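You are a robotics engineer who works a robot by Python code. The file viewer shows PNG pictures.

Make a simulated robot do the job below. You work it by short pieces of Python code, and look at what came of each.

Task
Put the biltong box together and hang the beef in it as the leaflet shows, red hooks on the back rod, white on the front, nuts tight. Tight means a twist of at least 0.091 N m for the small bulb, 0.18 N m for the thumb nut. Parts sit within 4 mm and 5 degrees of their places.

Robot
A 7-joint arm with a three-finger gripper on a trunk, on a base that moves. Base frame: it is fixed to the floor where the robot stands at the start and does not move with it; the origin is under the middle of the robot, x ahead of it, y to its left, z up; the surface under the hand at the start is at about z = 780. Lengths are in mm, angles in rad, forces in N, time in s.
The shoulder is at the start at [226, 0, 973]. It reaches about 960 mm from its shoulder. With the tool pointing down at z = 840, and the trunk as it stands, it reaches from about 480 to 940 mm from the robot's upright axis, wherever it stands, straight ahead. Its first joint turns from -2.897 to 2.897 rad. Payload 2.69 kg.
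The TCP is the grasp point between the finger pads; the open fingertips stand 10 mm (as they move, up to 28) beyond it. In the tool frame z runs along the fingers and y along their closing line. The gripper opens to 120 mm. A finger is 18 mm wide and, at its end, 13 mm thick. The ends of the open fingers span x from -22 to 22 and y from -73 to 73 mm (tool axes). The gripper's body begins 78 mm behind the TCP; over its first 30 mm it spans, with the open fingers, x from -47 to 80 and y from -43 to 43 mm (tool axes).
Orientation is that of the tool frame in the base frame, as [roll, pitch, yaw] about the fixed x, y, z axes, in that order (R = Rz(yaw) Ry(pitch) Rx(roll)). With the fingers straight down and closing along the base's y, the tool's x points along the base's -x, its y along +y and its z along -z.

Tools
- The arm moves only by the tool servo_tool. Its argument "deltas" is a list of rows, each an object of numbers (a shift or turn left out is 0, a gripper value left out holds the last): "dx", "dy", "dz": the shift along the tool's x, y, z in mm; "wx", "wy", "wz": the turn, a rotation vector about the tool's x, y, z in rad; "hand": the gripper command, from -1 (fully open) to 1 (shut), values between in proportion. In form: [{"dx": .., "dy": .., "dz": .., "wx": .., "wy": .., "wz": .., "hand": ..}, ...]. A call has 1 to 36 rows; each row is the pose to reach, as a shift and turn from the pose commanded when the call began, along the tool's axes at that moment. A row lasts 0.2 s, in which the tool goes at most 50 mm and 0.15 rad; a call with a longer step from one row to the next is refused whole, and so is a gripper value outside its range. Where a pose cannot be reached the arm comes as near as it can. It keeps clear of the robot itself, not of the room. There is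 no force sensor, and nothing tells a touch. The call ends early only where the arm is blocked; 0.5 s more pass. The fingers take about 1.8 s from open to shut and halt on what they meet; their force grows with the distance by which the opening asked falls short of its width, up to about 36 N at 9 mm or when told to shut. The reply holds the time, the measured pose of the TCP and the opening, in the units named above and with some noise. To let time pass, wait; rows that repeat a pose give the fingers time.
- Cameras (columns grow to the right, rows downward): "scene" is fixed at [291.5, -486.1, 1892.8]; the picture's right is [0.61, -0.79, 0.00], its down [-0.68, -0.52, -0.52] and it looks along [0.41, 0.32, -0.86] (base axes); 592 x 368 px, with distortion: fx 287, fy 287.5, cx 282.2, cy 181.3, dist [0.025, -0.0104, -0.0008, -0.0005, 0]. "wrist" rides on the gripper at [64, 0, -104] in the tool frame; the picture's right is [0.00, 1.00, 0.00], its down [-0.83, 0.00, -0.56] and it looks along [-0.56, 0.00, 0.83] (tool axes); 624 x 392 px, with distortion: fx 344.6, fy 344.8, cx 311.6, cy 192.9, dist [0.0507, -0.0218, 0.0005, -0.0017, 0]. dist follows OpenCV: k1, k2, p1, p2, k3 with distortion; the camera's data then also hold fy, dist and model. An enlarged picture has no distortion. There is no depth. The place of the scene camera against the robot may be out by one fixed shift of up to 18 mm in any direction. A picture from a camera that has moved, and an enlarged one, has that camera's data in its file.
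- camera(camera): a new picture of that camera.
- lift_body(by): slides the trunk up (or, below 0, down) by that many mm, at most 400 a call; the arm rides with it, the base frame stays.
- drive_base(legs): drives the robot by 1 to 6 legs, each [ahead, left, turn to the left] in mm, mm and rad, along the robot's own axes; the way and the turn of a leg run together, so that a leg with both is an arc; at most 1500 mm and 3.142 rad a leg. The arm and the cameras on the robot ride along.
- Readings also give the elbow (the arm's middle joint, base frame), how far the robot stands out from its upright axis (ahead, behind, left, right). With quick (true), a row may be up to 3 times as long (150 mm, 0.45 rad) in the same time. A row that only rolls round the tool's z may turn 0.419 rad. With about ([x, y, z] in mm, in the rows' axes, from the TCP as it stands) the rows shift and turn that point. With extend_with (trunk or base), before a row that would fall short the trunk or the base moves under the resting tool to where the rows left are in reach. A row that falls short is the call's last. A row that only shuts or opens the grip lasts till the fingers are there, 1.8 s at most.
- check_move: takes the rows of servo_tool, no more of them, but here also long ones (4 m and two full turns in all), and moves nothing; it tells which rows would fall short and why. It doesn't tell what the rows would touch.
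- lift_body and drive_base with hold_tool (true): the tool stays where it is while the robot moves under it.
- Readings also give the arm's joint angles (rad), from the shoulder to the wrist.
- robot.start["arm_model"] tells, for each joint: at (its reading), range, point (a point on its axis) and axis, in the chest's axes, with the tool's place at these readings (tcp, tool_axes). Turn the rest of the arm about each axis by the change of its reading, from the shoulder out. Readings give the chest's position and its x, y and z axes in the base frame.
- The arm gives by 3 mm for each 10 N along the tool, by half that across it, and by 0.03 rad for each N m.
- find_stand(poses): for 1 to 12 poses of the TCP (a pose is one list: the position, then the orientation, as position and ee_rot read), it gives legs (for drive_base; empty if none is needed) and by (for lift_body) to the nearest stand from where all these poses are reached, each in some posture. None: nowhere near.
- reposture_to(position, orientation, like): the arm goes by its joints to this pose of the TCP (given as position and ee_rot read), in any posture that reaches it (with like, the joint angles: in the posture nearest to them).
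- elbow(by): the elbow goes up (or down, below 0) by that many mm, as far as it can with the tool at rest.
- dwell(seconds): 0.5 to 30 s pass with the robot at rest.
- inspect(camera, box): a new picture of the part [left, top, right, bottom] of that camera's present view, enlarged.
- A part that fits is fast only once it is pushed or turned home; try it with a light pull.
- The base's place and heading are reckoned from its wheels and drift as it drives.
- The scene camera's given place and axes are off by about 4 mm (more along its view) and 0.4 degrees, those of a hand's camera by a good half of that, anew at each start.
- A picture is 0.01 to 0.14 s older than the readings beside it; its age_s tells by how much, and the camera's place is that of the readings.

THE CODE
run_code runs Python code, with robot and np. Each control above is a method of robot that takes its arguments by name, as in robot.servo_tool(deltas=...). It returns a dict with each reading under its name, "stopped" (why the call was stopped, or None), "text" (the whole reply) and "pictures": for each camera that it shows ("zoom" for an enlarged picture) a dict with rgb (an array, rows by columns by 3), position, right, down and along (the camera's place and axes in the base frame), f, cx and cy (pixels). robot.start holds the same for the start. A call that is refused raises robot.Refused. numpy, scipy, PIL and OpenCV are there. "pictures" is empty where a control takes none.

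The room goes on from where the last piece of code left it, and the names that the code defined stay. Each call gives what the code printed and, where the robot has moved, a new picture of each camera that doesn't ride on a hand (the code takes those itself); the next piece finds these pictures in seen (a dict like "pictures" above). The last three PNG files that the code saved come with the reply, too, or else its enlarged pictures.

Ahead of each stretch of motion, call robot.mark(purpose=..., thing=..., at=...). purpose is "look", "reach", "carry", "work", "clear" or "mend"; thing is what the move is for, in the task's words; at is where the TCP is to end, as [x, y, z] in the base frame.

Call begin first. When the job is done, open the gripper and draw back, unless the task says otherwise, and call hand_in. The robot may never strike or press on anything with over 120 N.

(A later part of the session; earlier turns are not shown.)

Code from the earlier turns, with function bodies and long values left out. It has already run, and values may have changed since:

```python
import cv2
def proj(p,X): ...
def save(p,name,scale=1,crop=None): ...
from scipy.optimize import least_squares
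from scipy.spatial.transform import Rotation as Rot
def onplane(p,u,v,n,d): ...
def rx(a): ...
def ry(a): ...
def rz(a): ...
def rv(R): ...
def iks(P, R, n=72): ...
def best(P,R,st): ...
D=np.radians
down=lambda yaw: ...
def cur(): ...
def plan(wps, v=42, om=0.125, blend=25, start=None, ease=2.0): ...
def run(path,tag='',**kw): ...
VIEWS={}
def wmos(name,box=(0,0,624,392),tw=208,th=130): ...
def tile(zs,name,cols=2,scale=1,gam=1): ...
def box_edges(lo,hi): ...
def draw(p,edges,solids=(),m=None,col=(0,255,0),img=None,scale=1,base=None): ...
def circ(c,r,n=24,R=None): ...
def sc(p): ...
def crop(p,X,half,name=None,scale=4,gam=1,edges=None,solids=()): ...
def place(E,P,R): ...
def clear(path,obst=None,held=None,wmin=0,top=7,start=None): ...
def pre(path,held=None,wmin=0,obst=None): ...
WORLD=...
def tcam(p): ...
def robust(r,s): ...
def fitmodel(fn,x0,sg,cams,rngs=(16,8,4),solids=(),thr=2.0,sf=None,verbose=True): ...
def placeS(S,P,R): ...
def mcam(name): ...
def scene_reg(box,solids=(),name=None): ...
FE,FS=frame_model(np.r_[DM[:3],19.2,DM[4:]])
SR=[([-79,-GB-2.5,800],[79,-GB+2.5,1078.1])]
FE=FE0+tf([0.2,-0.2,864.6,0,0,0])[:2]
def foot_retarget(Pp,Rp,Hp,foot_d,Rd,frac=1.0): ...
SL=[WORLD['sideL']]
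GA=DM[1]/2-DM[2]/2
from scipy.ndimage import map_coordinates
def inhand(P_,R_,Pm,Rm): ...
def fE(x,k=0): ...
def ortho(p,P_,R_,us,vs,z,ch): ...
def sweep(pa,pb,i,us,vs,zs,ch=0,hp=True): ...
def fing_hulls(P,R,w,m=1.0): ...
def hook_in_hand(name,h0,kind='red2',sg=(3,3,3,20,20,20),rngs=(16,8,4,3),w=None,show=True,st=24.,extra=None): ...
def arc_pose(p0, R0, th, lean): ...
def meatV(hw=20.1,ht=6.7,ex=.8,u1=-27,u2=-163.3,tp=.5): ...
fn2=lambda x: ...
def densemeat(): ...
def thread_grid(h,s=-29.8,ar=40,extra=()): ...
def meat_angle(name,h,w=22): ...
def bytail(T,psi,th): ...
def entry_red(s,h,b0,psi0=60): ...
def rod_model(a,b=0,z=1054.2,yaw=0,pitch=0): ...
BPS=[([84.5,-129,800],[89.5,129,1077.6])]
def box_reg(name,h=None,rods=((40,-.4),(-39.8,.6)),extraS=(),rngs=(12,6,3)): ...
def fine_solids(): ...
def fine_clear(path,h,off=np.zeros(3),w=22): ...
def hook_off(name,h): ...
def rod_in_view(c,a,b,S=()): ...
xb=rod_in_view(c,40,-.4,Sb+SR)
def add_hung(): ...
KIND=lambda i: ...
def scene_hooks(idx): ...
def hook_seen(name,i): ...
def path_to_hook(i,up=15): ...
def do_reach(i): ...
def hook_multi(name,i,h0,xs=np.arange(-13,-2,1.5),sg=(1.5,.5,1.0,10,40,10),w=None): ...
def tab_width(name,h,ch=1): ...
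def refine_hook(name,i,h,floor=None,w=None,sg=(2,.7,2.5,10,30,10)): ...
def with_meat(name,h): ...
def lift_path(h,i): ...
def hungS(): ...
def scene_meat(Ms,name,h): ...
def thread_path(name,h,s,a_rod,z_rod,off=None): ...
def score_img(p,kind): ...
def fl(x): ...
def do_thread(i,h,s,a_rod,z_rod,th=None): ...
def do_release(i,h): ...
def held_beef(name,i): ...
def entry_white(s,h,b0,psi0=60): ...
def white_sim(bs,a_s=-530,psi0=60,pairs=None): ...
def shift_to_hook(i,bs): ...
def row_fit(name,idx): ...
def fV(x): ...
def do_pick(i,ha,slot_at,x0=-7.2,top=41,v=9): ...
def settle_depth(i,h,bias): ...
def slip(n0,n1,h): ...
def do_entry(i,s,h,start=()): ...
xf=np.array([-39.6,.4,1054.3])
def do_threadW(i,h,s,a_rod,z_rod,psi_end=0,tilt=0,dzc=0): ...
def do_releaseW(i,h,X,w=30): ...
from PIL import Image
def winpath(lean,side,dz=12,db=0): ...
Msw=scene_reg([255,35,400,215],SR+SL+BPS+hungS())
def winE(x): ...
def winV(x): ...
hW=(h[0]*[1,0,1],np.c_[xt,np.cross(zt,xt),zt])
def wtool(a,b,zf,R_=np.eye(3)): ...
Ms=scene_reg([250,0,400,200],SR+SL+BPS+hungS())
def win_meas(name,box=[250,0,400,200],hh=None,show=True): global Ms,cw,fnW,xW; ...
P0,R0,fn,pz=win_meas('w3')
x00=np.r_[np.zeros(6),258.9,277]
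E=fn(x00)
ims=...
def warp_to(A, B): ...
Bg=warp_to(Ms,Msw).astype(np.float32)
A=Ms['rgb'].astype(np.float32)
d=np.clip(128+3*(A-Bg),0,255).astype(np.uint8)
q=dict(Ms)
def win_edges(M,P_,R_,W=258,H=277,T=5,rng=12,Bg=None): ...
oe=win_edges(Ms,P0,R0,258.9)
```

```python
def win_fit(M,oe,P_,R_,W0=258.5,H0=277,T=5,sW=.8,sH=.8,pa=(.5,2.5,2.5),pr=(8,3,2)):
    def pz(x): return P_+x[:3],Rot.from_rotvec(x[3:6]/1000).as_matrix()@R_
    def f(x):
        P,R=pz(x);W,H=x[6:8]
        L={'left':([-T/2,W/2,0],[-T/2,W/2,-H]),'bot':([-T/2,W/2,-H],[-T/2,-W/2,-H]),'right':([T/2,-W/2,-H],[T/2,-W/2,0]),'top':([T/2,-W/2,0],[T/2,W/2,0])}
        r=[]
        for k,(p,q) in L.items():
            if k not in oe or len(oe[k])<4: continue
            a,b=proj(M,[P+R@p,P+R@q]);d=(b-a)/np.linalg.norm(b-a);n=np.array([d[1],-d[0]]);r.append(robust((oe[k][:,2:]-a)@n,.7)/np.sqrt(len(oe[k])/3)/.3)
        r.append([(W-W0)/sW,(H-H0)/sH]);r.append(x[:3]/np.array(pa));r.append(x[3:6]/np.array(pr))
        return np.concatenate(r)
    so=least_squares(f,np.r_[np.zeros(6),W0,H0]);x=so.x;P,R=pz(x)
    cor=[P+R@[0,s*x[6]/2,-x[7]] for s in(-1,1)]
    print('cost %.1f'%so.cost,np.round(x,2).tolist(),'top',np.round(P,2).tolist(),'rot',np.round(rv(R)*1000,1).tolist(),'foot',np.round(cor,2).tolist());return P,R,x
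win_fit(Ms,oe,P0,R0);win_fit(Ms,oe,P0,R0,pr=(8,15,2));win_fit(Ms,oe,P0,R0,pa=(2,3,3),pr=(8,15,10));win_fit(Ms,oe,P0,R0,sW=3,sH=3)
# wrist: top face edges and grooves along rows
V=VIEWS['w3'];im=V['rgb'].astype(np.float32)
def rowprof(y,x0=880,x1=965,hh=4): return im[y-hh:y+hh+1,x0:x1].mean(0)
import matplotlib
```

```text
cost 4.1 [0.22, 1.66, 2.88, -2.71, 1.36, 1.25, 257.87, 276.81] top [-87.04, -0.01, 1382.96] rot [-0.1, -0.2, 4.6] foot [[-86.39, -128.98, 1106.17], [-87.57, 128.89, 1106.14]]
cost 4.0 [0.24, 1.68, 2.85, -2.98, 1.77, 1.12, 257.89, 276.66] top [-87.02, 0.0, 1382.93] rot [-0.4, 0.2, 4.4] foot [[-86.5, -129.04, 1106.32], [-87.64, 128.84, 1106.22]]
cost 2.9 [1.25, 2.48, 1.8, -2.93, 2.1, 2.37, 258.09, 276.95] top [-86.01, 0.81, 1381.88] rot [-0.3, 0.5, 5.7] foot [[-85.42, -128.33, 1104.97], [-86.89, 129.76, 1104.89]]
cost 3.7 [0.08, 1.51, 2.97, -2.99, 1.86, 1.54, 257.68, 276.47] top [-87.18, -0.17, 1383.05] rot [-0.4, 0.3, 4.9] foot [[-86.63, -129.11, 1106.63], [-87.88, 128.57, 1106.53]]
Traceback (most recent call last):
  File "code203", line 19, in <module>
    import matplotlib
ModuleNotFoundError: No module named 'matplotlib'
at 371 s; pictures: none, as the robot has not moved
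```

```python
def groove_check(name,show=True):
    V=VIEWS[name];ct=tcam(V);c=V.get('cam',cw);im=V['rgb'].astype(np.float32).mean(2);out=[];ims=[]
    Pt,Rt=V['tP'],V['tR']
    for sgn in(-1,1):
        res=[]
        for X in ([-GA,sgn*128.5,1080.4],[-GA,sgn*126,1080.4],[-GA,sgn*124.3,1060],[-GA,sgn*124.3,1020]):
            X=np.array(X,float);u=proj(c,X)[0];y=int(round(u[1]))
            if not 5<y<1072: continue
            xs=np.arange(u[0]-15,u[0]+15,.25);pr=np.mean([map_coordinates(im,[np.full(len(xs),y+o),xs],order=1) for o in(-1,0,1)],0);g=pr[6:]-pr[:-6];xc=xs[3:-3]
            l=xc<u[0];gl=np.clip(-g*l-.5*(-g*l).max(),0,None);gr=np.clip(g*~l-.5*(g*~l).max(),0,None);ul,ur=gl@xc/gl.sum(),gr@xc/gr.sum()
            Xt=Rt.T@(X-Pt);d=(Xt-ct['position'])@ct['along'];Xt0=Xt*[1,0,1];u0=proj(ct,Xt0)[0]
            res.append((X[2],((ul+ur)/2-u0[0])*d/ct['f'],(ur-ul)*d/ct['f']))
        print('side',sgn,'(z, groove in front of tool plane, width)',np.round(res,2).tolist());out.append(res)
        ims.append(crop(c,[-GA,sgn*124.3,1075],40,scale=6,gam=.7))
    # top face
    for y in(120,330,560,800,1000):
        xs=np.arange(885,955,.25);ch=V['rgb'].astype(np.float32);pr=np.stack([np.mean([map_coordinates(ch[...,k],[np.full(len(xs),y+o),xs],order=1) for o in range(-8,9)],0) for k in range(3)],1)
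        g=np.abs(pr[6:]-pr[:-6]).sum(1);xc=xs[3:-3]
        Xp=onplane(ct,918,y,hW[1][:,2],hW[1][:,2]@hW[0]);u=proj(ct,[Xp*[1,0,1]+[0,s,0] for s in(-2.5,2.5)])[:,0];e=[]
        for uu in u: m=np.abs(xc-uu)<5;w=np.clip(g*m-.6*(g*m).max(),0,None);e.append(w@xc/w.sum())
        print(' top face row',y,'b %.0f'%((Xp-hW[0])@hW[1][:,1]),'edge offs mm',np.round((np.array(e)-u)*5/(u[1]-u[0]),2))
    if show: tile(ims,'w.png')
groove_check('w3')
```

```text
side -1 (z, groove in front of tool plane, width) [[1080.4, 0.39, 6.29], [1080.4, 0.43, 6.22], [1060.0, 0.42, 6.43], [1020.0, 0.45, 6.66]]
side 1 (z, groove in front of tool plane, width) [[1080.4, -0.13, 6.38], [1060.0, -0.08, 6.67], [1020.0, 0.19, 6.23]]
 top face row 120 b -39 edge offs mm [-0.5 -0.5]
 top face row 330 b -11 edge offs mm [-0.3 -0.3]
 top face row 560 b 16 edge offs mm [-0.3 -0.2]
 top face row 800 b 41 edge offs mm [-0.5 -0.1]
 top face row 1000 b 60 edge offs mm [-0.1  0. ]
at 371 s; pictures: w.png
```

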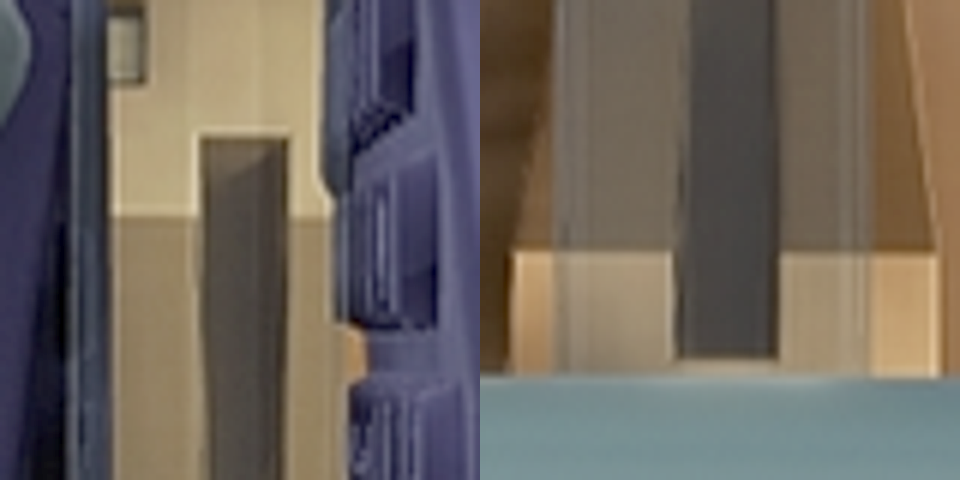

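```python
Pf,Rf,xx=win_fit(Ms,oe,P0,R0,W0=258);V=VIEWS['w3']
Rf=rz(.001)@Rf
hW2=inhand(Pf,Rf,V['tP'],V['tR']);print(hW2[0],rv(hW2[1]@hW[1].T)*1000)
tgt=foot_retarget(Pf,Rf,276.8,[-GA,0,1083.5],np.eye(3));print(tgt[0]-cur()[0],rv(tgt[1]@cur()[1].T)*1000)
path=plan([tgt],v=8,ease=2);assert run(path,'lower');V=wmos('w4')
P0,R0,fn,pz=win_meas('w4',hh=hW2);oe=win_edges(Ms,P0,R0,258,276.8,rng=7);Pf,Rf,xx=win_fit(Ms,oe,P0,R0,W0=258,H0=276.8,sW=.4,sH=.4,pa=(.5,1.5,1.0));groove_check('w4')
tile([crop(Ms,[-87,129,1083],30,scale=8,gam=.7),crop(Ms,[-87,-129,1083],30,scale=8,gam=.7)],'s.png')
```

```text
cost 3.8 [0.15, 1.58, 2.93, -2.6, 1.29, 1.54, 257.76, 276.79] top [-87.11, -0.09, 1383.01] rot [0.0, -0.3, 4.9] foot [[-86.4, -128.97, 1106.22], [-87.66, 128.79, 1106.22]]
[14.7 -0.2 -0.7] [ 1.   2.6 -2.7]
[  0.2   0.1 -22.7] [-0.   0.3 -5.9]
lower t=372.8 tcp(box) [ -86.6   10.5 1348.5] err [ 0.2 -0.6  1.6] rerr(mrad) [4.1 0.1 1.6] w=5.4 q=[-0.0, 2.1, 0.84, 0.85, 1.19, 1.67, 0.33] E [-234.  368. 1236.] chestz 1038 stop=None
reg n=616 med=0.54 in=0.67 x=[ 0.1 -2.   2.5  3.2 -1.2  0.8] sd=[0.5 1.  0.3 2.3 0.9 0.7]
 true tool [ -86.5    9.5 1349.3] true-cmd [ 0.3 -1.6  2.4] [ 3.2 -1.2  0.8] true-meas [ 0.1 -1.   0.8] [-0.9 -1.3 -0.7]
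reg n=479 med=0.27 in=0.89 x=[ 0.2 -0.2 -0.1 -0.  -0.1  0.3] sd=[0.5 0.5 0.5 0.5 0.4 0.5]
 scene shift px [-0.3  0.1]
kin top [ -86.4    0.1 1360.6] foot [[-86.83, -129.18, 1083.55], [-86.19, 129.62, 1083.7]] rot [ 0.6  0.4 -2.5]
left [ 3.5 -0.8  0. ] [-0.5, -0.4, -0.3, -0.3, -0.3, -0.3, -0.3, -0.3, -0.3, 0.1, 0.2]
bot [3.7 0.  0. ] [-0.1, -0.1, 0.0, 0.1, 0.0, -0.0, 0.1, 0.1, 0.2, 0.2, 0.2, 0.3]
right [ 3.7 -0.2  0. ] [-0.3, -0.1, -0.2, -0.1, -0.2, -0.0, 0.0, -0.0, -0.1, -0.1, -0.1, 0.0]
top [ 4.  -0.5 -0.2] [0.0, 0.0, 0.0, 0.1, 0.1, 0.1, 0.1, 0.1, 0.1, 0.0, -0.0, 0.0]
cost 0.5 [0.09, -0.08, 0.01, 0.46, 0.55, -0.54, 257.9, 276.8] top [-86.32, -0.02, 1360.64] rot [1.0, 0.9, -3.0] foot [[-86.96, -128.68, 1083.71], [-86.18, 129.22, 1083.98]]
side -1 (z, groove in front of tool plane, width) [[1080.4, -0.14, 6.42], [1080.4, -0.11, 6.38], [1060.0, -0.07, 6.25], [1020.0, 0.05, 6.36]]
side 1 (z, groove in front of tool plane, width) [[1060.0, 1.33, 6.73], [1020.0, 1.56, 6.19]]
 top face row 120 b -39 edge offs mm [-0.5 -0.5]
 top face row 330 b -11 edge offs mm [-0.5 -0.3]
 top face row 560 b 16 edge offs mm [-0.4 -0.2]
 top face row 800 b 41 edge offs mm [-0.1  0. ]
 top face row 1000 b 60 edge offs mm [-0.1  0. ]
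at 373 s; pictures: scene, w.png, s.png
```

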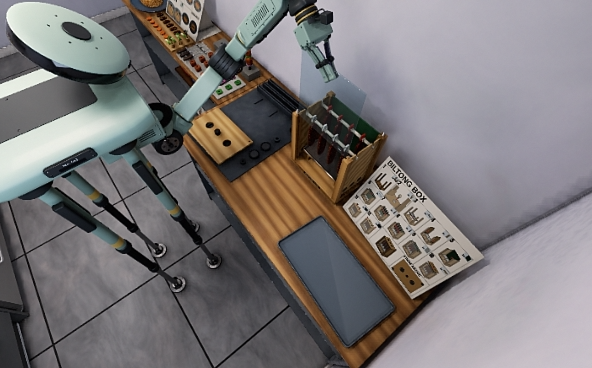

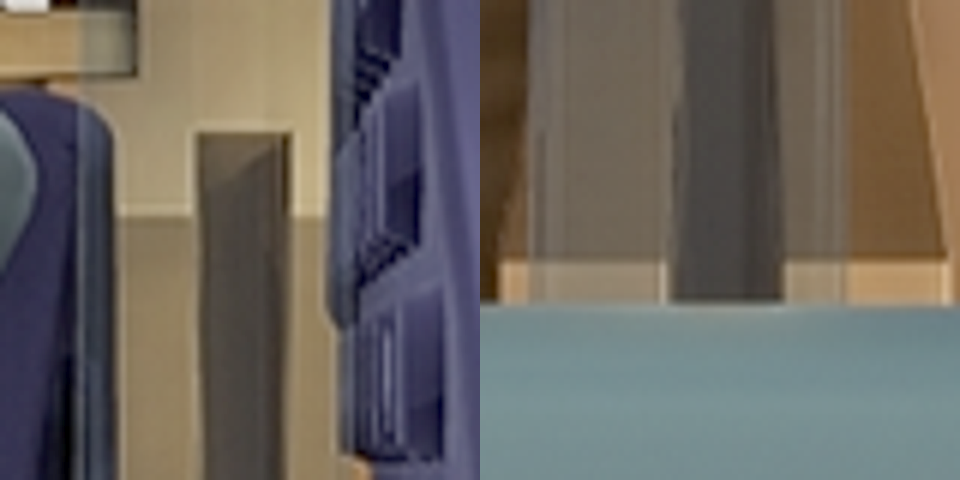

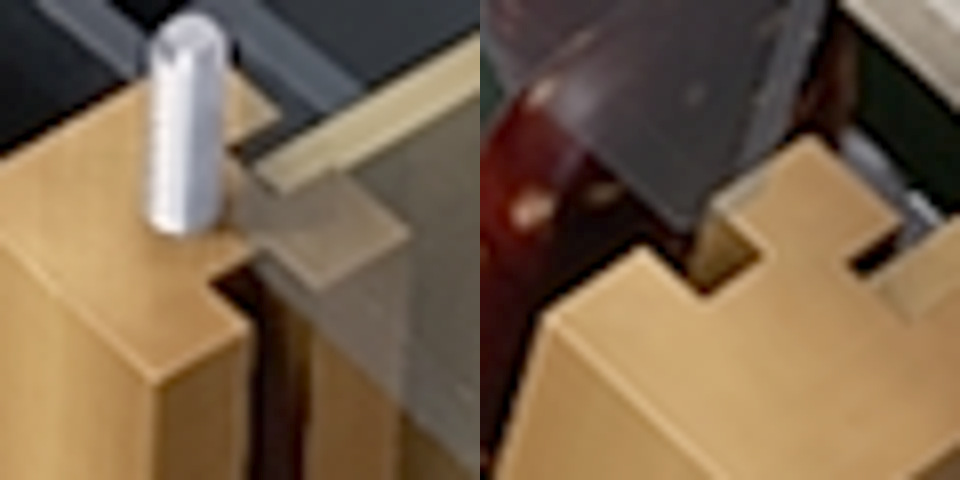

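```python
V=VIEWS['w4'];hW2=inhand(Pf,Rf,V['tP'],V['tR'])
p,R=cur();f0=Pf+Rf@[0,0,-276.8];dR=rz(.0015)@rx(-.0007);p1=f0+dR@(p-f0)+[-.55,-.2,0];R1=dR@R
path=plan([(p1+[0,0,-1],R1),(p1+[0,0,-12],R1)],v=3.5,blend=.5,ease=1.5);assert run(path,'ease');V=wmos('w5')
P0,R0,fn,pz=win_meas('w5',hh=hW2);oe=win_edges(Ms,P0,R0,258,276.8,rng=7);Pf,Rf,xx=win_fit(Ms,oe,P0,R0,W0=258,H0=276.8,sW=.4,sH=.4,pa=(.5,1.5,1.5));groove_check('w5',False)
tile([crop(Ms,[-87,129,1078],30,scale=8,gam=.7),crop(Ms,[-87,-129,1078],30,scale=8,gam=.7)],'s.png')
```

```text
ease t=374.5 tcp(box) [ -86.6    9.8 1337. ] err [ 0.8 -1.3  2.1] rerr(mrad) [ 3.8 -0.7 -0.1] w=5.4 q=[-0.03, 2.06, 0.84, 0.93, 1.19, 1.65, 0.31] E [-227.  376. 1224.] chestz 1038 stop=None
reg n=649 med=0.56 in=0.70 x=[ 0.5 -1.8  2.3  3.7 -0.2 -1. ] sd=[0.4 0.9 0.3 2.1 0.9 0.7]
 true tool [ -86.9    9.7 1337. ] true-cmd [ 0.5 -1.4  2.2] [ 3.7 -0.2 -1. ] true-meas [-0.3 -0.1  0. ] [-0.   0.5 -0.9]
reg n=484 med=0.28 in=0.88 x=[ 0.3 -0.2 -0.1 -0.  -0.1  0.3] sd=[0.5 0.5 0.5 0.5 0.4 0.5]
 scene shift px [-0.3  0.1]
kin top [ -86.7    0.2 1348.3] foot [[-87.71, -128.98, 1071.23], [-86.85, 129.81, 1071.46]] rot [ 0.9  1.9 -3.3]
left [3.4 0.5 0.5] [1.0, 1.0, 1.0, 0.9, 0.8, 0.7, 0.6, 0.5, 0.4, 0.7]
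bot [3.8 0.  0. ] [0.1, 0.1, 0.2, 0.1, 0.1, 0.1, 0.1, 0.2, 0.1, 0.0, 0.2, 0.1]
right [ 3.6 -1.  -1. ] [-0.8, -0.8, -0.8, -0.8, -0.9, -0.9, -0.9, -1.1, -1.2, -1.3, -1.3]
top [ 4.  -1.  -1.5] [-0.7, -0.7, -0.7, -0.7, -0.6, -0.7, -0.7, -0.7, -0.8, -0.8, -0.8, -0.9]
cost 0.5 [-0.09, 0.62, -0.36, -0.31, -0.8, 0.12, 258.02, 276.77] top [-86.83, 0.79, 1347.99] rot [0.6, 1.1, -3.2] foot [[-87.56, -128.06, 1071.14], [-86.74, 129.96, 1071.29]]
side -1 (z, groove in front of tool plane, width) [[1080.4, -1.16, 6.36], [1080.4, -1.14, 6.33], [1060.0, -1.05, 6.34], [1020.0, -0.95, 6.38]]
side 1 (z, groove in front of tool plane, width) [[1060.0, 0.42, 6.56], [1020.0, 0.47, 6.75]]
 top face row 120 b -39 edge offs mm [-0.5 -0.4]
 top face row 330 b -11 edge offs mm [-0.4 -0.2]
 top face row 560 b 16 edge offs mm [-0.3 -0.2]
 top face row 800 b 41 edge offs mm [-0.  -0.1]
 top face row 1000 b 60 edge offs mm [-0.1  0.1]
at 375 s; pictures: scene, s.png
```

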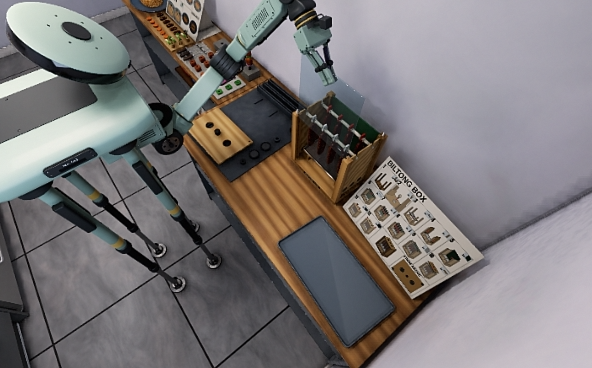

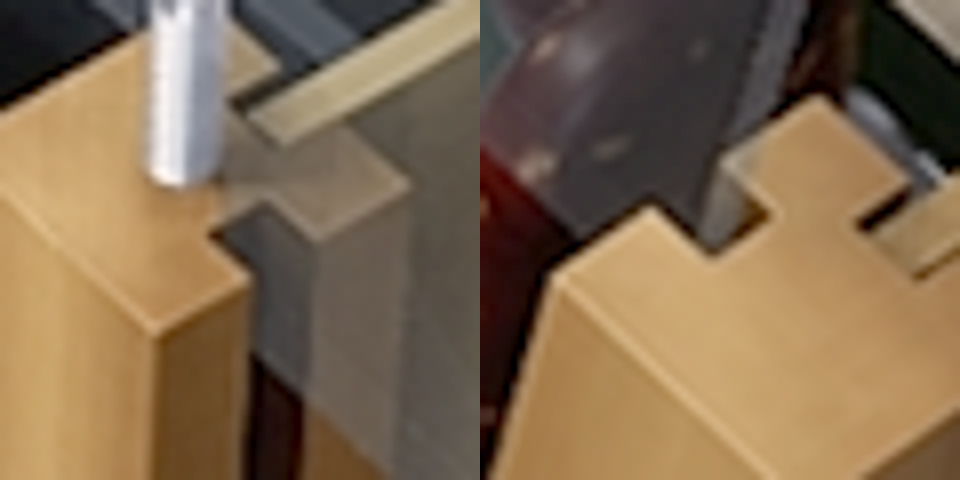

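```python
V=VIEWS['w5'];hW2=inhand(Pf,Rf,V['tP'],V['tR'])
p,R=cur();f0=Pf+Rf@[0,0,-276.8];dR=rz(.0025)@ry(-.001);p1=f0+dR@(p-f0)+[.1,-.7,0];R1=dR@R
dz=f0[2]-812
path=plan([(p1+[0,0,-25],R1),(p1+[0,0,-dz],R1)],v=17,blend=5,ease=3);r=pre(path,wmin=5);assert 'every row' in r['text']
assert run(path,'slide');V=wmos('w6')
P0,R0,fn,pz=win_meas('w6',box=[270,40,400,215],hh=hW2);save(draw(Ms,fn(np.r_[np.zeros(6),258,276.8])),'s.png',1.2);save(draw(cw,list(FE),FS),'w.png',.7)
```

```text
sim: rows 19 maxerr 0.0 0.000 forearm axis clear 128 FL row 18 margins [2.55, 0.12, 1.56, 0.88, 1.48, 0.37, 2.71] q [-0.31, 1.54, 1.01, 1.69, 1.38, 1.31, 0.17] E [-180.  476. 1041.]
clear: ['body/studF 18.6@18', 'knuck/tab6 19.1@18', 'fing/rodF 25.6@18', 'fing/tab6 25.8@18', 'body/FL 26.3@18', 'knuck/rodF 26.7@18', 'fing/tab5 28.0@16']
check: every row is in reach
slide t=378.7 tcp(box) [ -87.1   11.2 1077. ] err [0.5 0.9 1.3] rerr(mrad) [ 3.8  2.5 -0.9] w=5.4 q=[-0.31, 1.55, 1.01, 1.69, 1.37, 1.31, 0.17] E [-178.  478. 1043.] chestz 1039 stop=None
reg n=503 med=0.52 in=0.75 x=[-0.6  0.8  3.  -2.5  0.   0.7] sd=[0.1 0.3 0.2 1.9 0.4 0.5]
 true tool [ -88.2   10.9 1078.7] true-cmd [-0.6  0.6  3.1] [-2.5  0.   0.7] true-meas [-1.1 -0.3  1.7] [-6.3 -2.4  1.6]
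reg n=435 med=0.28 in=0.89 x=[ 0.1 -0.3 -0.  -0.1 -0.1  0.5] sd=[0.5 0.5 0.5 0.5 0.5 0.5]
 scene shift px [-0.1 -0. ]
kin top [ -88.     2.1 1089.8] foot [[-88.0, -128.87, 813.49], [-88.25, 129.93, 812.03]] rot [-5.6  0.4  1. ]
at 379 s; pictures: scene, s.png, w.png
```

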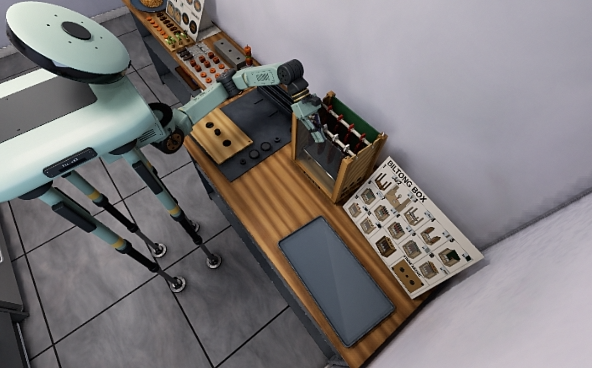

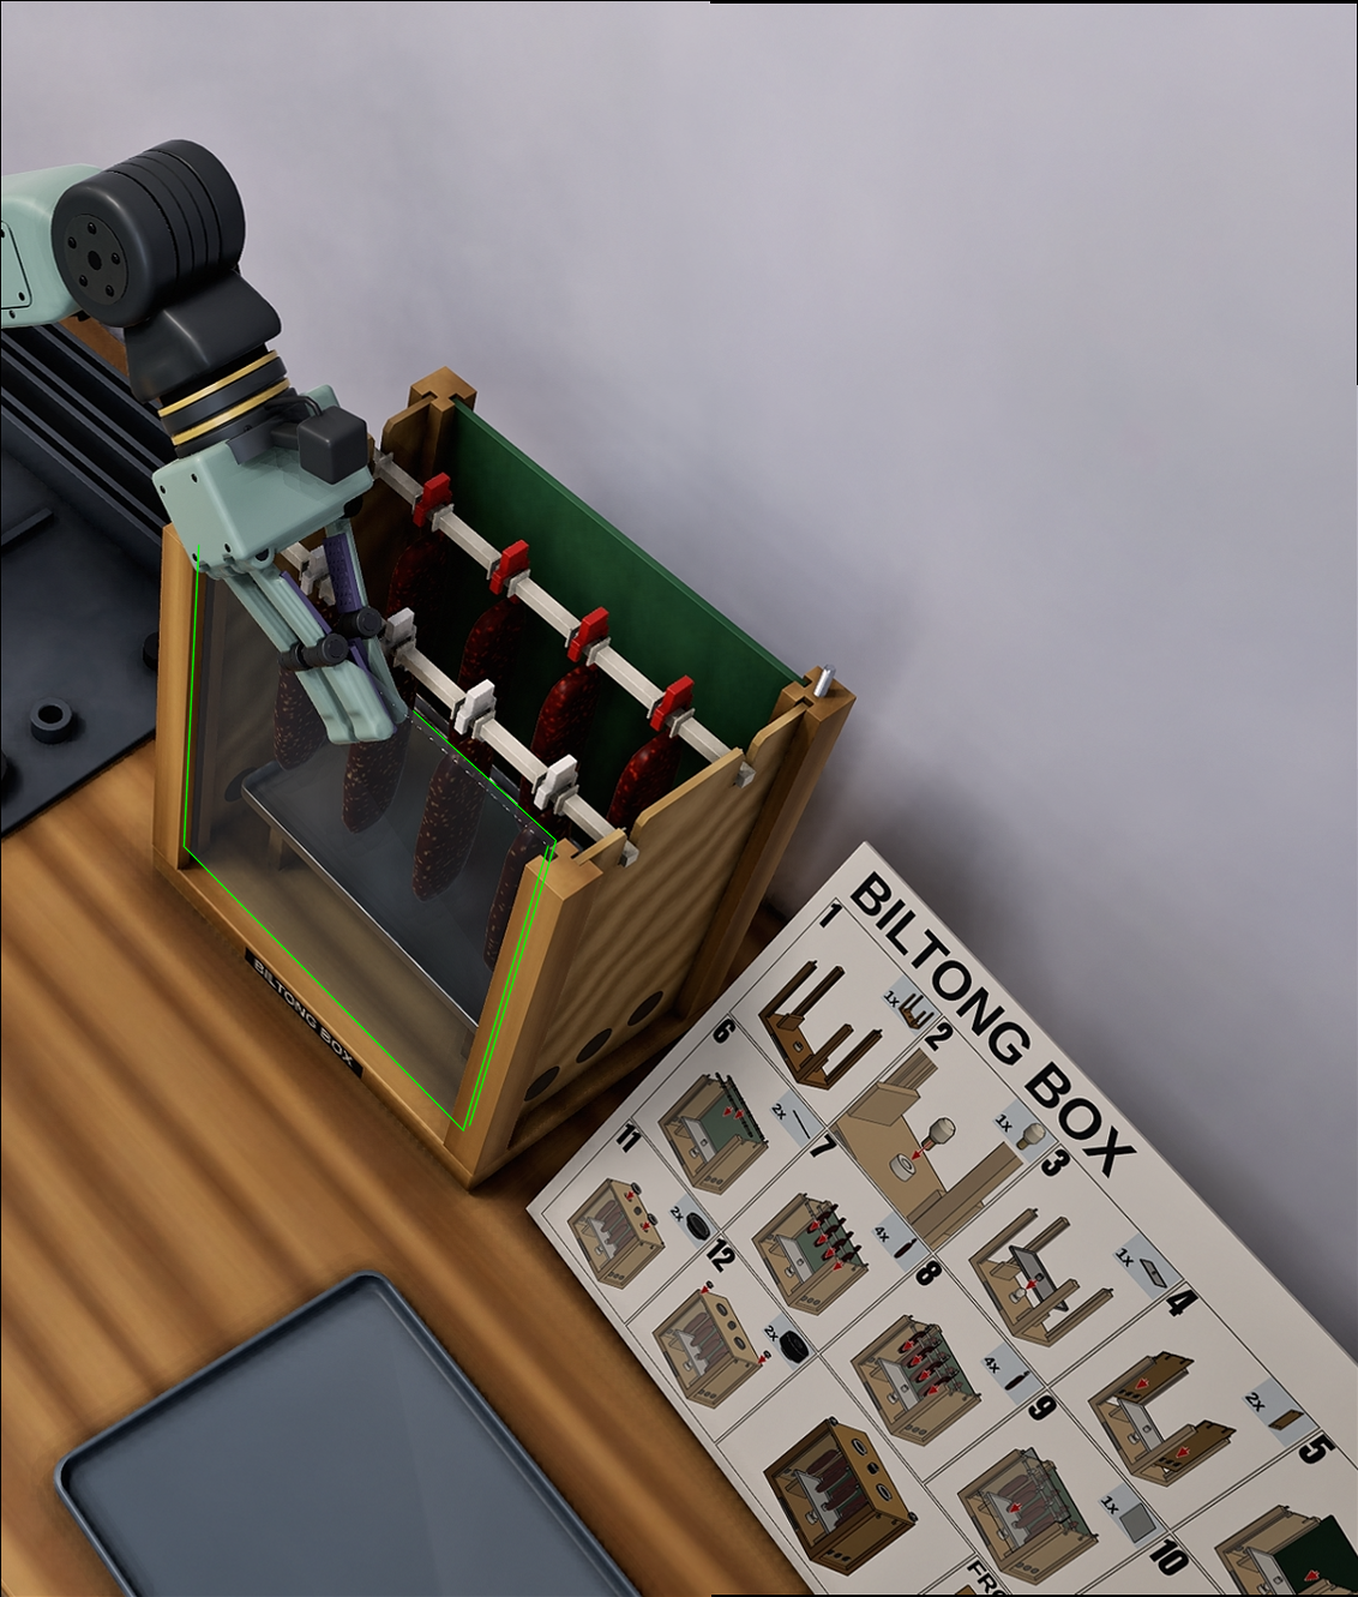

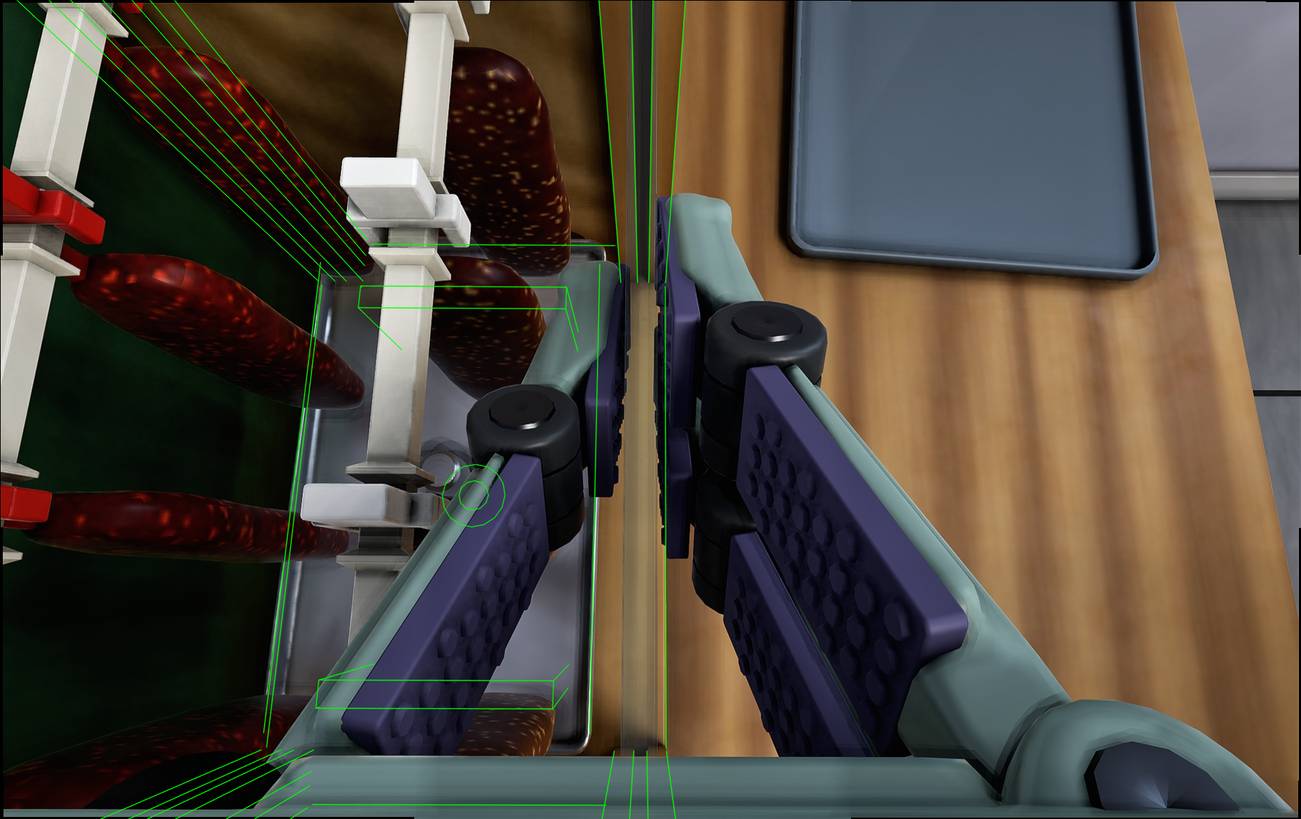

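```python
p,R=cur();p1=p+[.6,-.7,-13.8]
path=plan([(p1,R)],v=5,ease=2);clear(path,wmin=16)
assert run(path,'seat');V=wmos('w7');c,E,S=box_reg('w7',None,rods=(tuple(xb),tuple(xf)),extraS=hungS())
print('top',V['tP']+V['tR']@hW2[0])
Ms=scene_reg([270,60,400,215],SR+SL+BPS+hungS());tile([crop(Ms,[-87,-129,1078],30,scale=8,gam=.7),crop(Ms,[-87,110,802],30,scale=8,gam=.7)],'s.png')
```

```text
clear: ['body/studF 8.8@4', 'knuck/tab6 12.3@4', 'knuck/rodF 13.6@4', 'body/tab7 14.5@4', 'body/FL 16.4@4', 'fing/meat5 18.1@4', 'fing/rodF 19.5@4']
seat t=379.9 tcp(box) [ -86.6   11.  1066.3] err [0.3 1.4 4.4] rerr(mrad) [ 0.8  3.1 -1.7] w=5.4 q=[-0.32, 1.53, 1.03, 1.7, 1.38, 1.3, 0.18] E [-180.  478. 1034.] chestz 1038 stop=None
reg n=434 med=0.54 in=0.73 x=[-1.   2.4  5.2 -8.8  0.5  0.1] sd=[0.1 0.3 0.2 2.4 0.4 0.5]
 true tool [ -88.1   11.  1067.4] true-cmd [-1.1  1.4  5.5] [-8.8  0.5  0.1] true-meas [-1.4  0.   1.1] [-9.6 -2.6  1.8]
top [ -87.9    2.3 1078.5]
reg n=428 med=0.28 in=0.88 x=[ 0.2 -0.2 -0.1 -0.1 -0.2  0.4] sd=[0.5 0.5 0.5 0.5 0.5 0.5]
 scene shift px [-0.2  0.1]
at 380 s; pictures: scene, s.png
```

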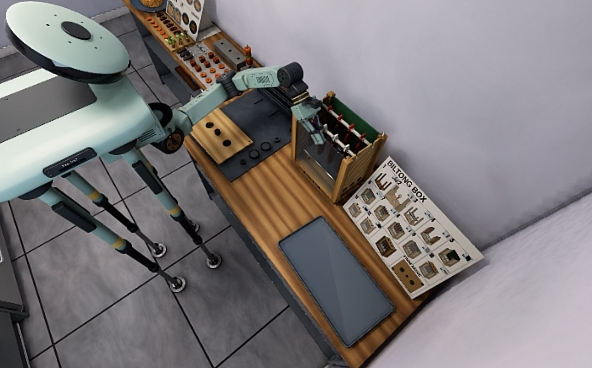

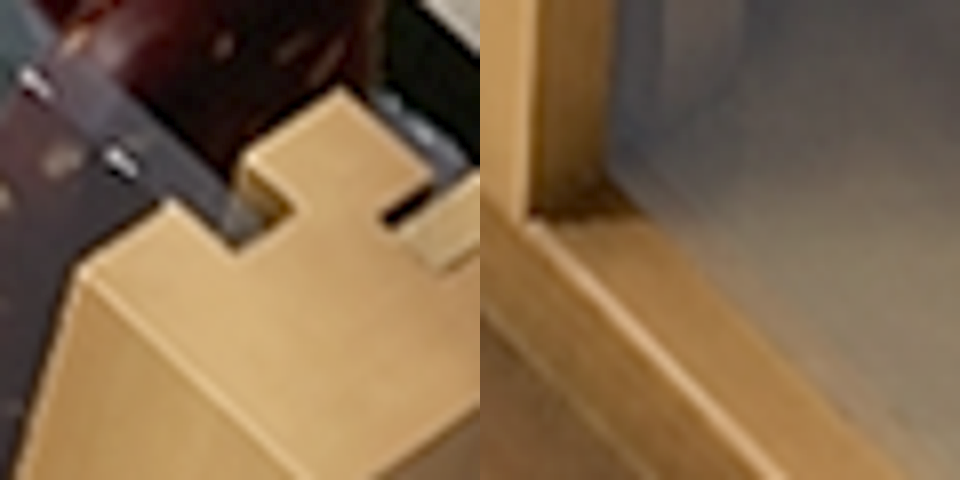

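```python
WORLD['window']=([-GA-2.5,-129,800],[-GA+2.5,129,1078])
c0=VIEWS['w0']['cam'];c1=mcam('w1');c2=mcam('w2')
ML=scene_reg([180,100,300,190],SR+SL+BPS+hungS());ML=sc(ML) if False else ML
save(crop(ML,[-290,440,790],330,scale=2,gam=.7),'s.png')
tile([crop(c0,[-295,480,805],60,scale=4,gam=.6),crop(c0,[-290,405,796],60,scale=4,gam=.6),crop(c0,[-224,274,795],60,scale=4,gam=.5),crop(c0,[-290,272,795],60,scale=4,gam=.5),crop(c2,[-155,274,795],80,scale=3,gam=.5),crop(c2,[8,281,795],60,scale=4,gam=.5)],'w.png',cols=3)
print(best(np.array([-295,480,810.]),down(D(90)),(-758,250,0,1033)))
```

```text
reg n=306 med=0.30 in=0.86 x=[ 0.  -0.3  0.2 -0.2 -0.   0.3] sd=[0.5 0.5 0.6 0.5 0.5 0.5]
 scene shift px [-0.2 -0.2]
Traceback (most recent call last):
  File "code209", line 6, in <module>
    print(best(np.array([-295,480,810.]),down(D(90)),(-758,250,0,1033)))
          ~~~~^^^^^^^^^^^^^^^^^^^^^^^^^^^^^^^^^^^^^^^^^^^^^^^^^^^^^^^^^
TypeError: 'list' object is not callable
at 380 s; pictures: s.png, w.png
```

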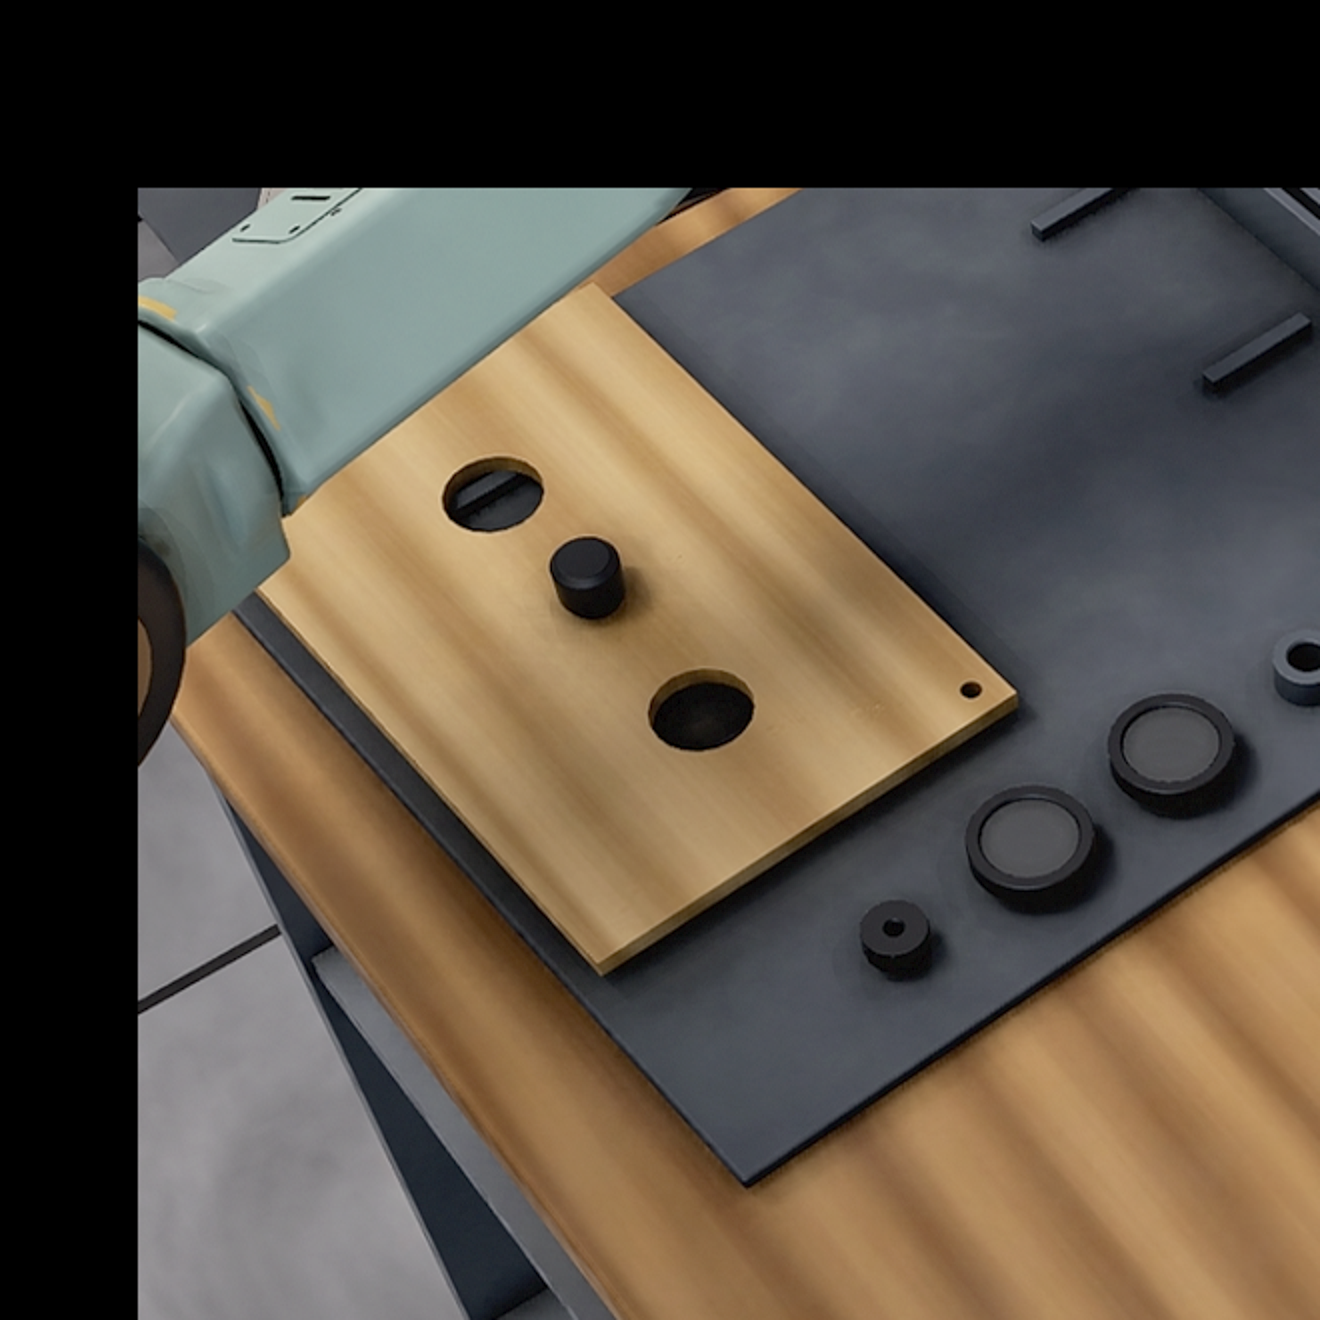

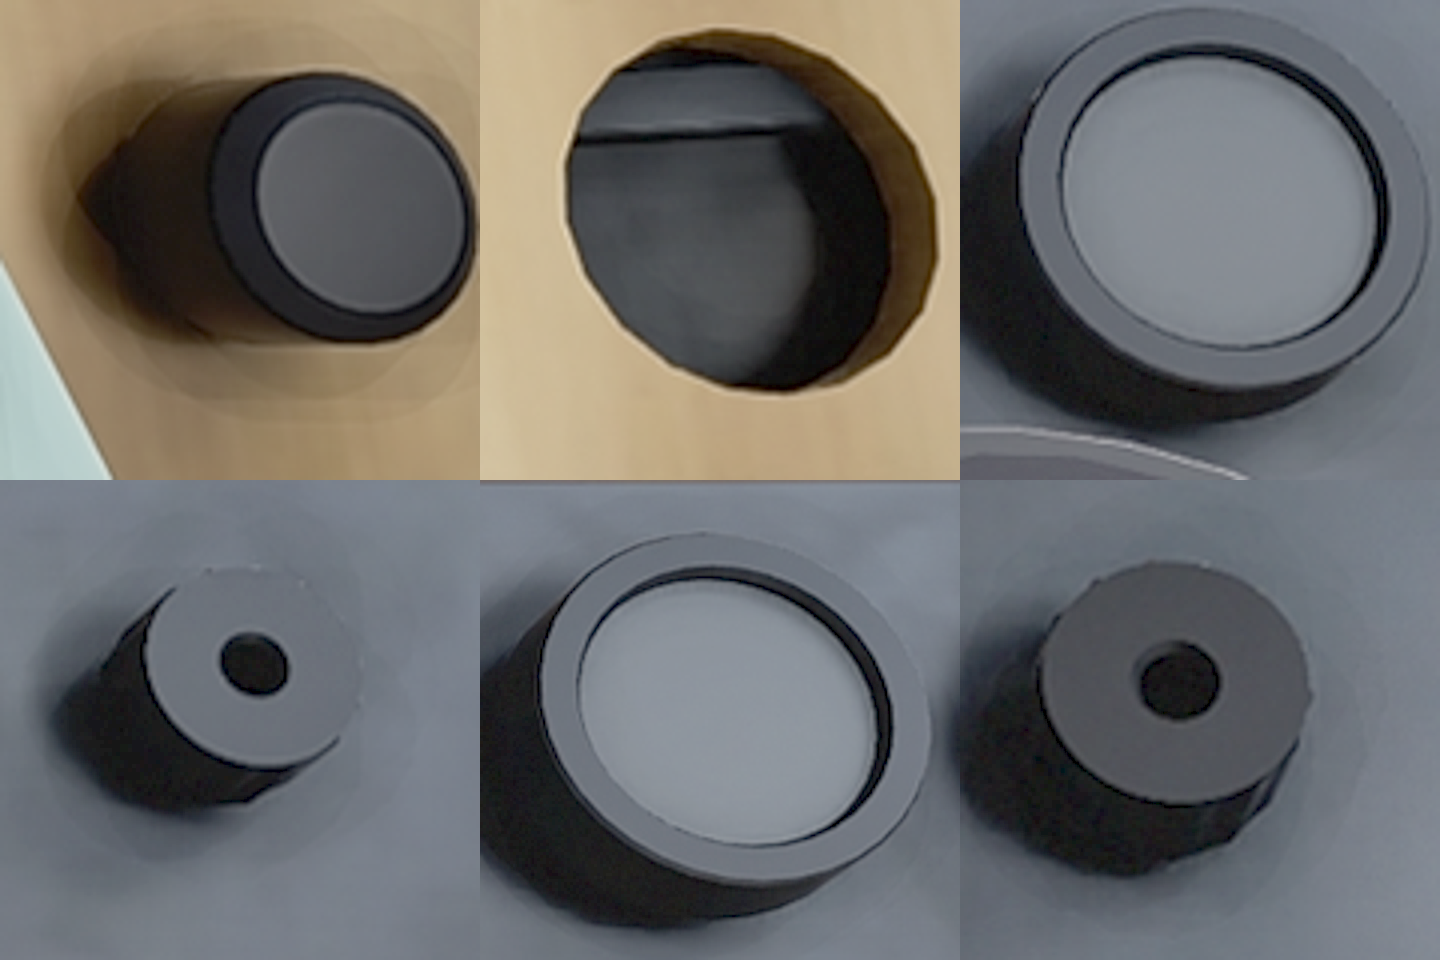

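```python
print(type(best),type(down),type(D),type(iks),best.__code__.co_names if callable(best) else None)
def lid_local(d):
    La,Lb,T,rv_,bv,rh,ha,hb,rk,hk=d
    E=box_edges([-La/2,-Lb/2,-T],[La/2,Lb/2,0])
    for s in(-1,1): E+=circ([0,s*bv,0],rv_,16)+circ([s*ha,-s*hb,0],rh,8)
    E+=circ([0,0,hk],rk-2.5,12)+circ([0,0,hk-2.5],rk,12)
    return E,[([-La/2,-Lb/2,-T],[La/2,Lb/2,0])]
LD=np.array([200,300,8,20,75,4,87,137.1,14,25.])
def lidE(x): return place(lid_local(x[4:])[0],np.array(x[:3]),rz(x[3]/1000))
def lidS(x): return placeS(lid_local(x[4:])[1],np.array(x[:3]),rz(x[3]/1000))
x0=np.r_[-296,480,796,56,LD]
xl,ms=fitmodel(lidE,x0,[4,4,2,10,1,1,2,2,3,1,1,1,2,4],[ML,c0,c2],rngs=(12,6,3,2),sf=lidS)
save(draw(crop(ML,[-290,470,790],260,scale=2.4,gam=.7),lidE(xl),lidS(xl)),'s.png');save(draw(c0,lidE(xl),lidS(xl)),'w.png',1.5,crop=(1350,420,1860,1170))
```

```text
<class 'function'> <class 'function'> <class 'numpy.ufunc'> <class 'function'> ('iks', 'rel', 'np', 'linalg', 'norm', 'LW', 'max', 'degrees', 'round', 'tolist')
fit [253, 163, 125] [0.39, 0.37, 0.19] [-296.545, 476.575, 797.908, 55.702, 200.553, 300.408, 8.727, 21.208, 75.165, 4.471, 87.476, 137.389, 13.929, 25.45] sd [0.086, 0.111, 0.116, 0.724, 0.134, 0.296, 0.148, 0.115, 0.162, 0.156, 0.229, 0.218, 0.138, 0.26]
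at 380 s; pictures: s.png, w.png
```

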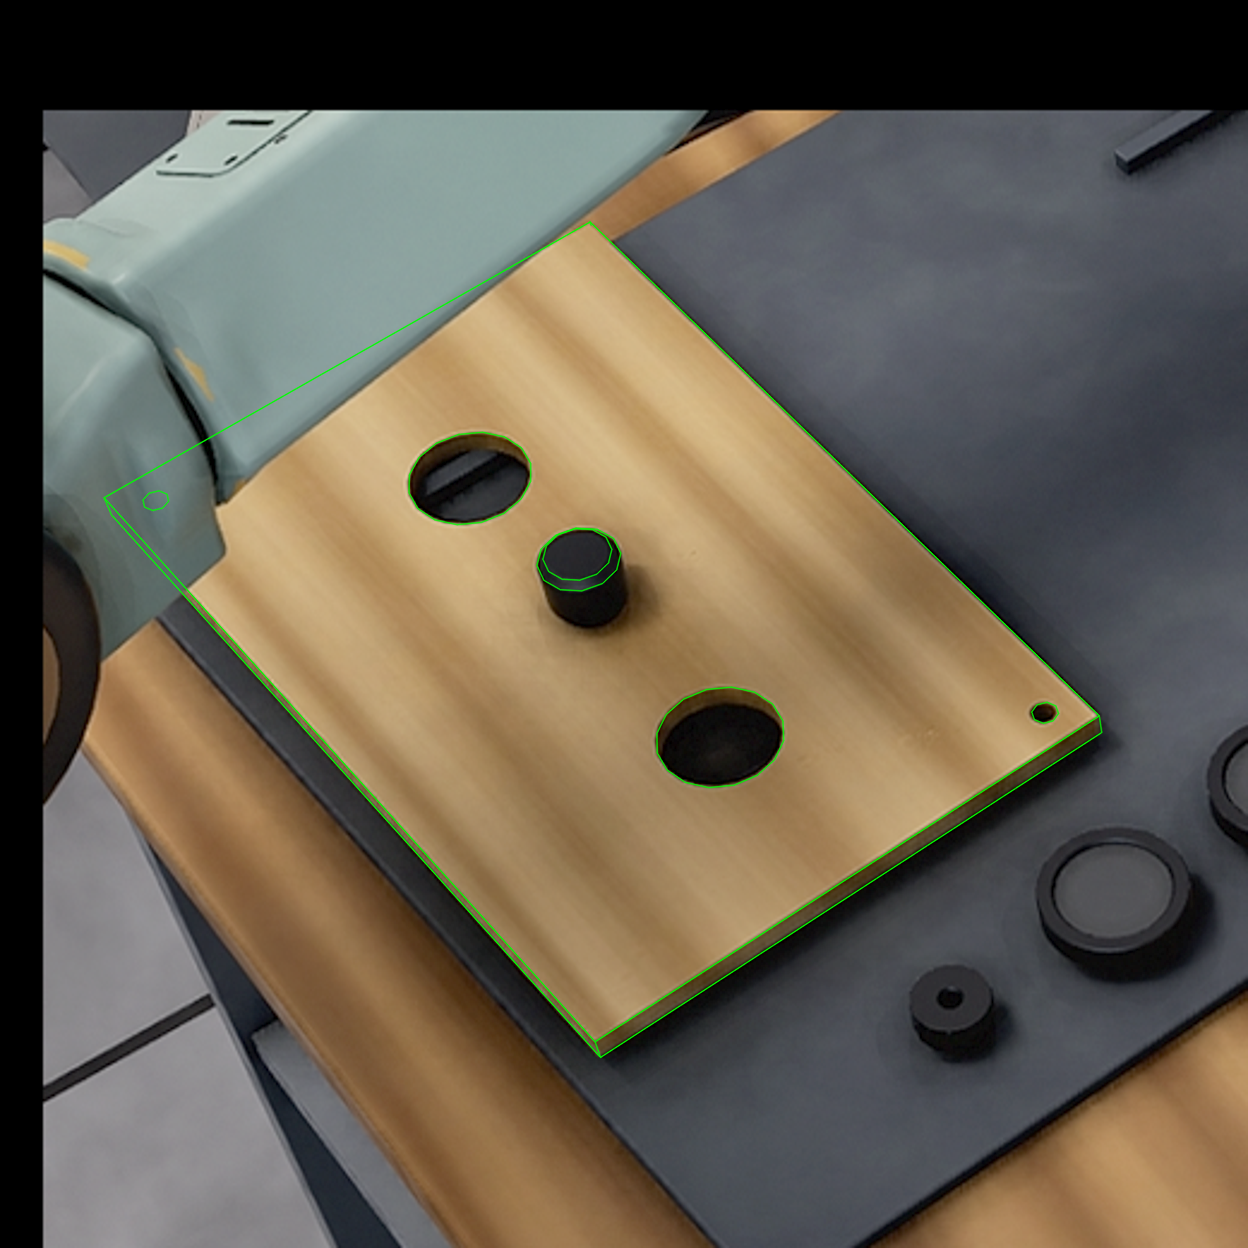

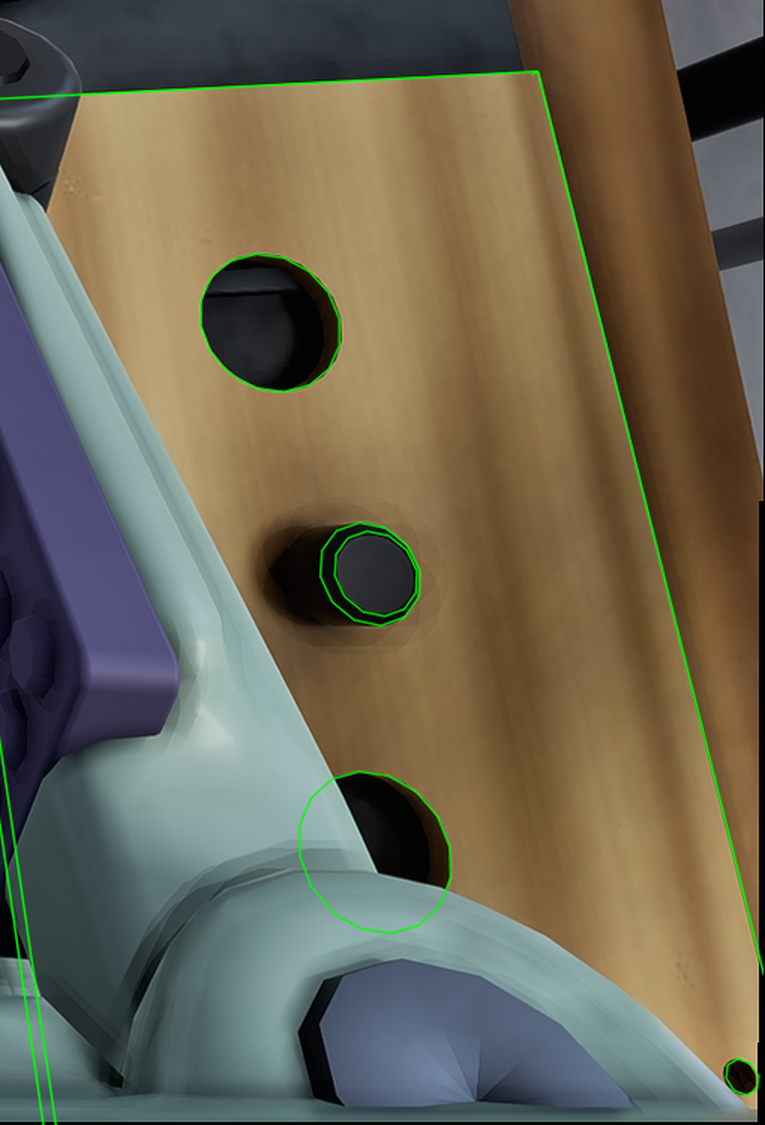

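```python
def ringE(x): return circ(x[:3],x[3],20)+circ(x[:3],x[4],12 if x[4]<8 else 20)
PARTS={}
for nm,x0 in (('v1',[-224,272,799,25,20]),('v2',[-155,274,799,25,20]),('n1',[-292,270,797,13,4]),('n2',[8,281,797,13,4])):
    x,ms=fitmodel(ringE,x0,[4,4,3,1,1],[ML,c0,c1,c2],rngs=(12,6,3,2),thr=1.5);PARTS[nm]=x
ims=[]
for nm in PARTS:
    q=crop(ML,PARTS[nm][:3]-[0,0,6],50,scale=4,gam=.35);ims+=[draw(q,ringE(PARTS[nm]))]
for nm,c_ in (('v1',c0),('v2',c2),('n1',c0),('n2',c2)):
    q=crop(c_,PARTS[nm][:3]-[0,0,6],80,scale=2.5,gam=.3);ims+=[q]
tile(ims,'s.png',cols=4)
V=VIEWS['w3'];save(V,'w.png',3,crop=(780,130,1000,400))
```

```text
fit [48, 39, 30, 36] [0.55, 0.69, 0.71, 0.51] [-223.411, 272.081, 799.355, 22.392, 20.615] sd [0.185, 0.158, 0.226, 0.124, 0.129]
fit [41, 4, 41, 26] [0.49, 0.46, 0.61, 0.2] [-153.39, 275.045, 800.155, 22.495, 19.586] sd [0.185, 0.17, 0.254, 0.155, 0.116]
fit [60, 60, 0, 0] [0.13, 0.19, None, None] [-290.333, 266.09, 798.649, 13.015, 4.238] sd [0.151, 0.139, 0.212, 0.122, 0.147]
fit [35, 61, 23, 47] [0.53, 0.52, 0.63, 0.71] [10.252, 276.126, 794.997, 13.354, 4.077] sd [0.115, 0.194, 0.348, 0.109, 0.141]
at 380 s; pictures: s.png, w.png
```

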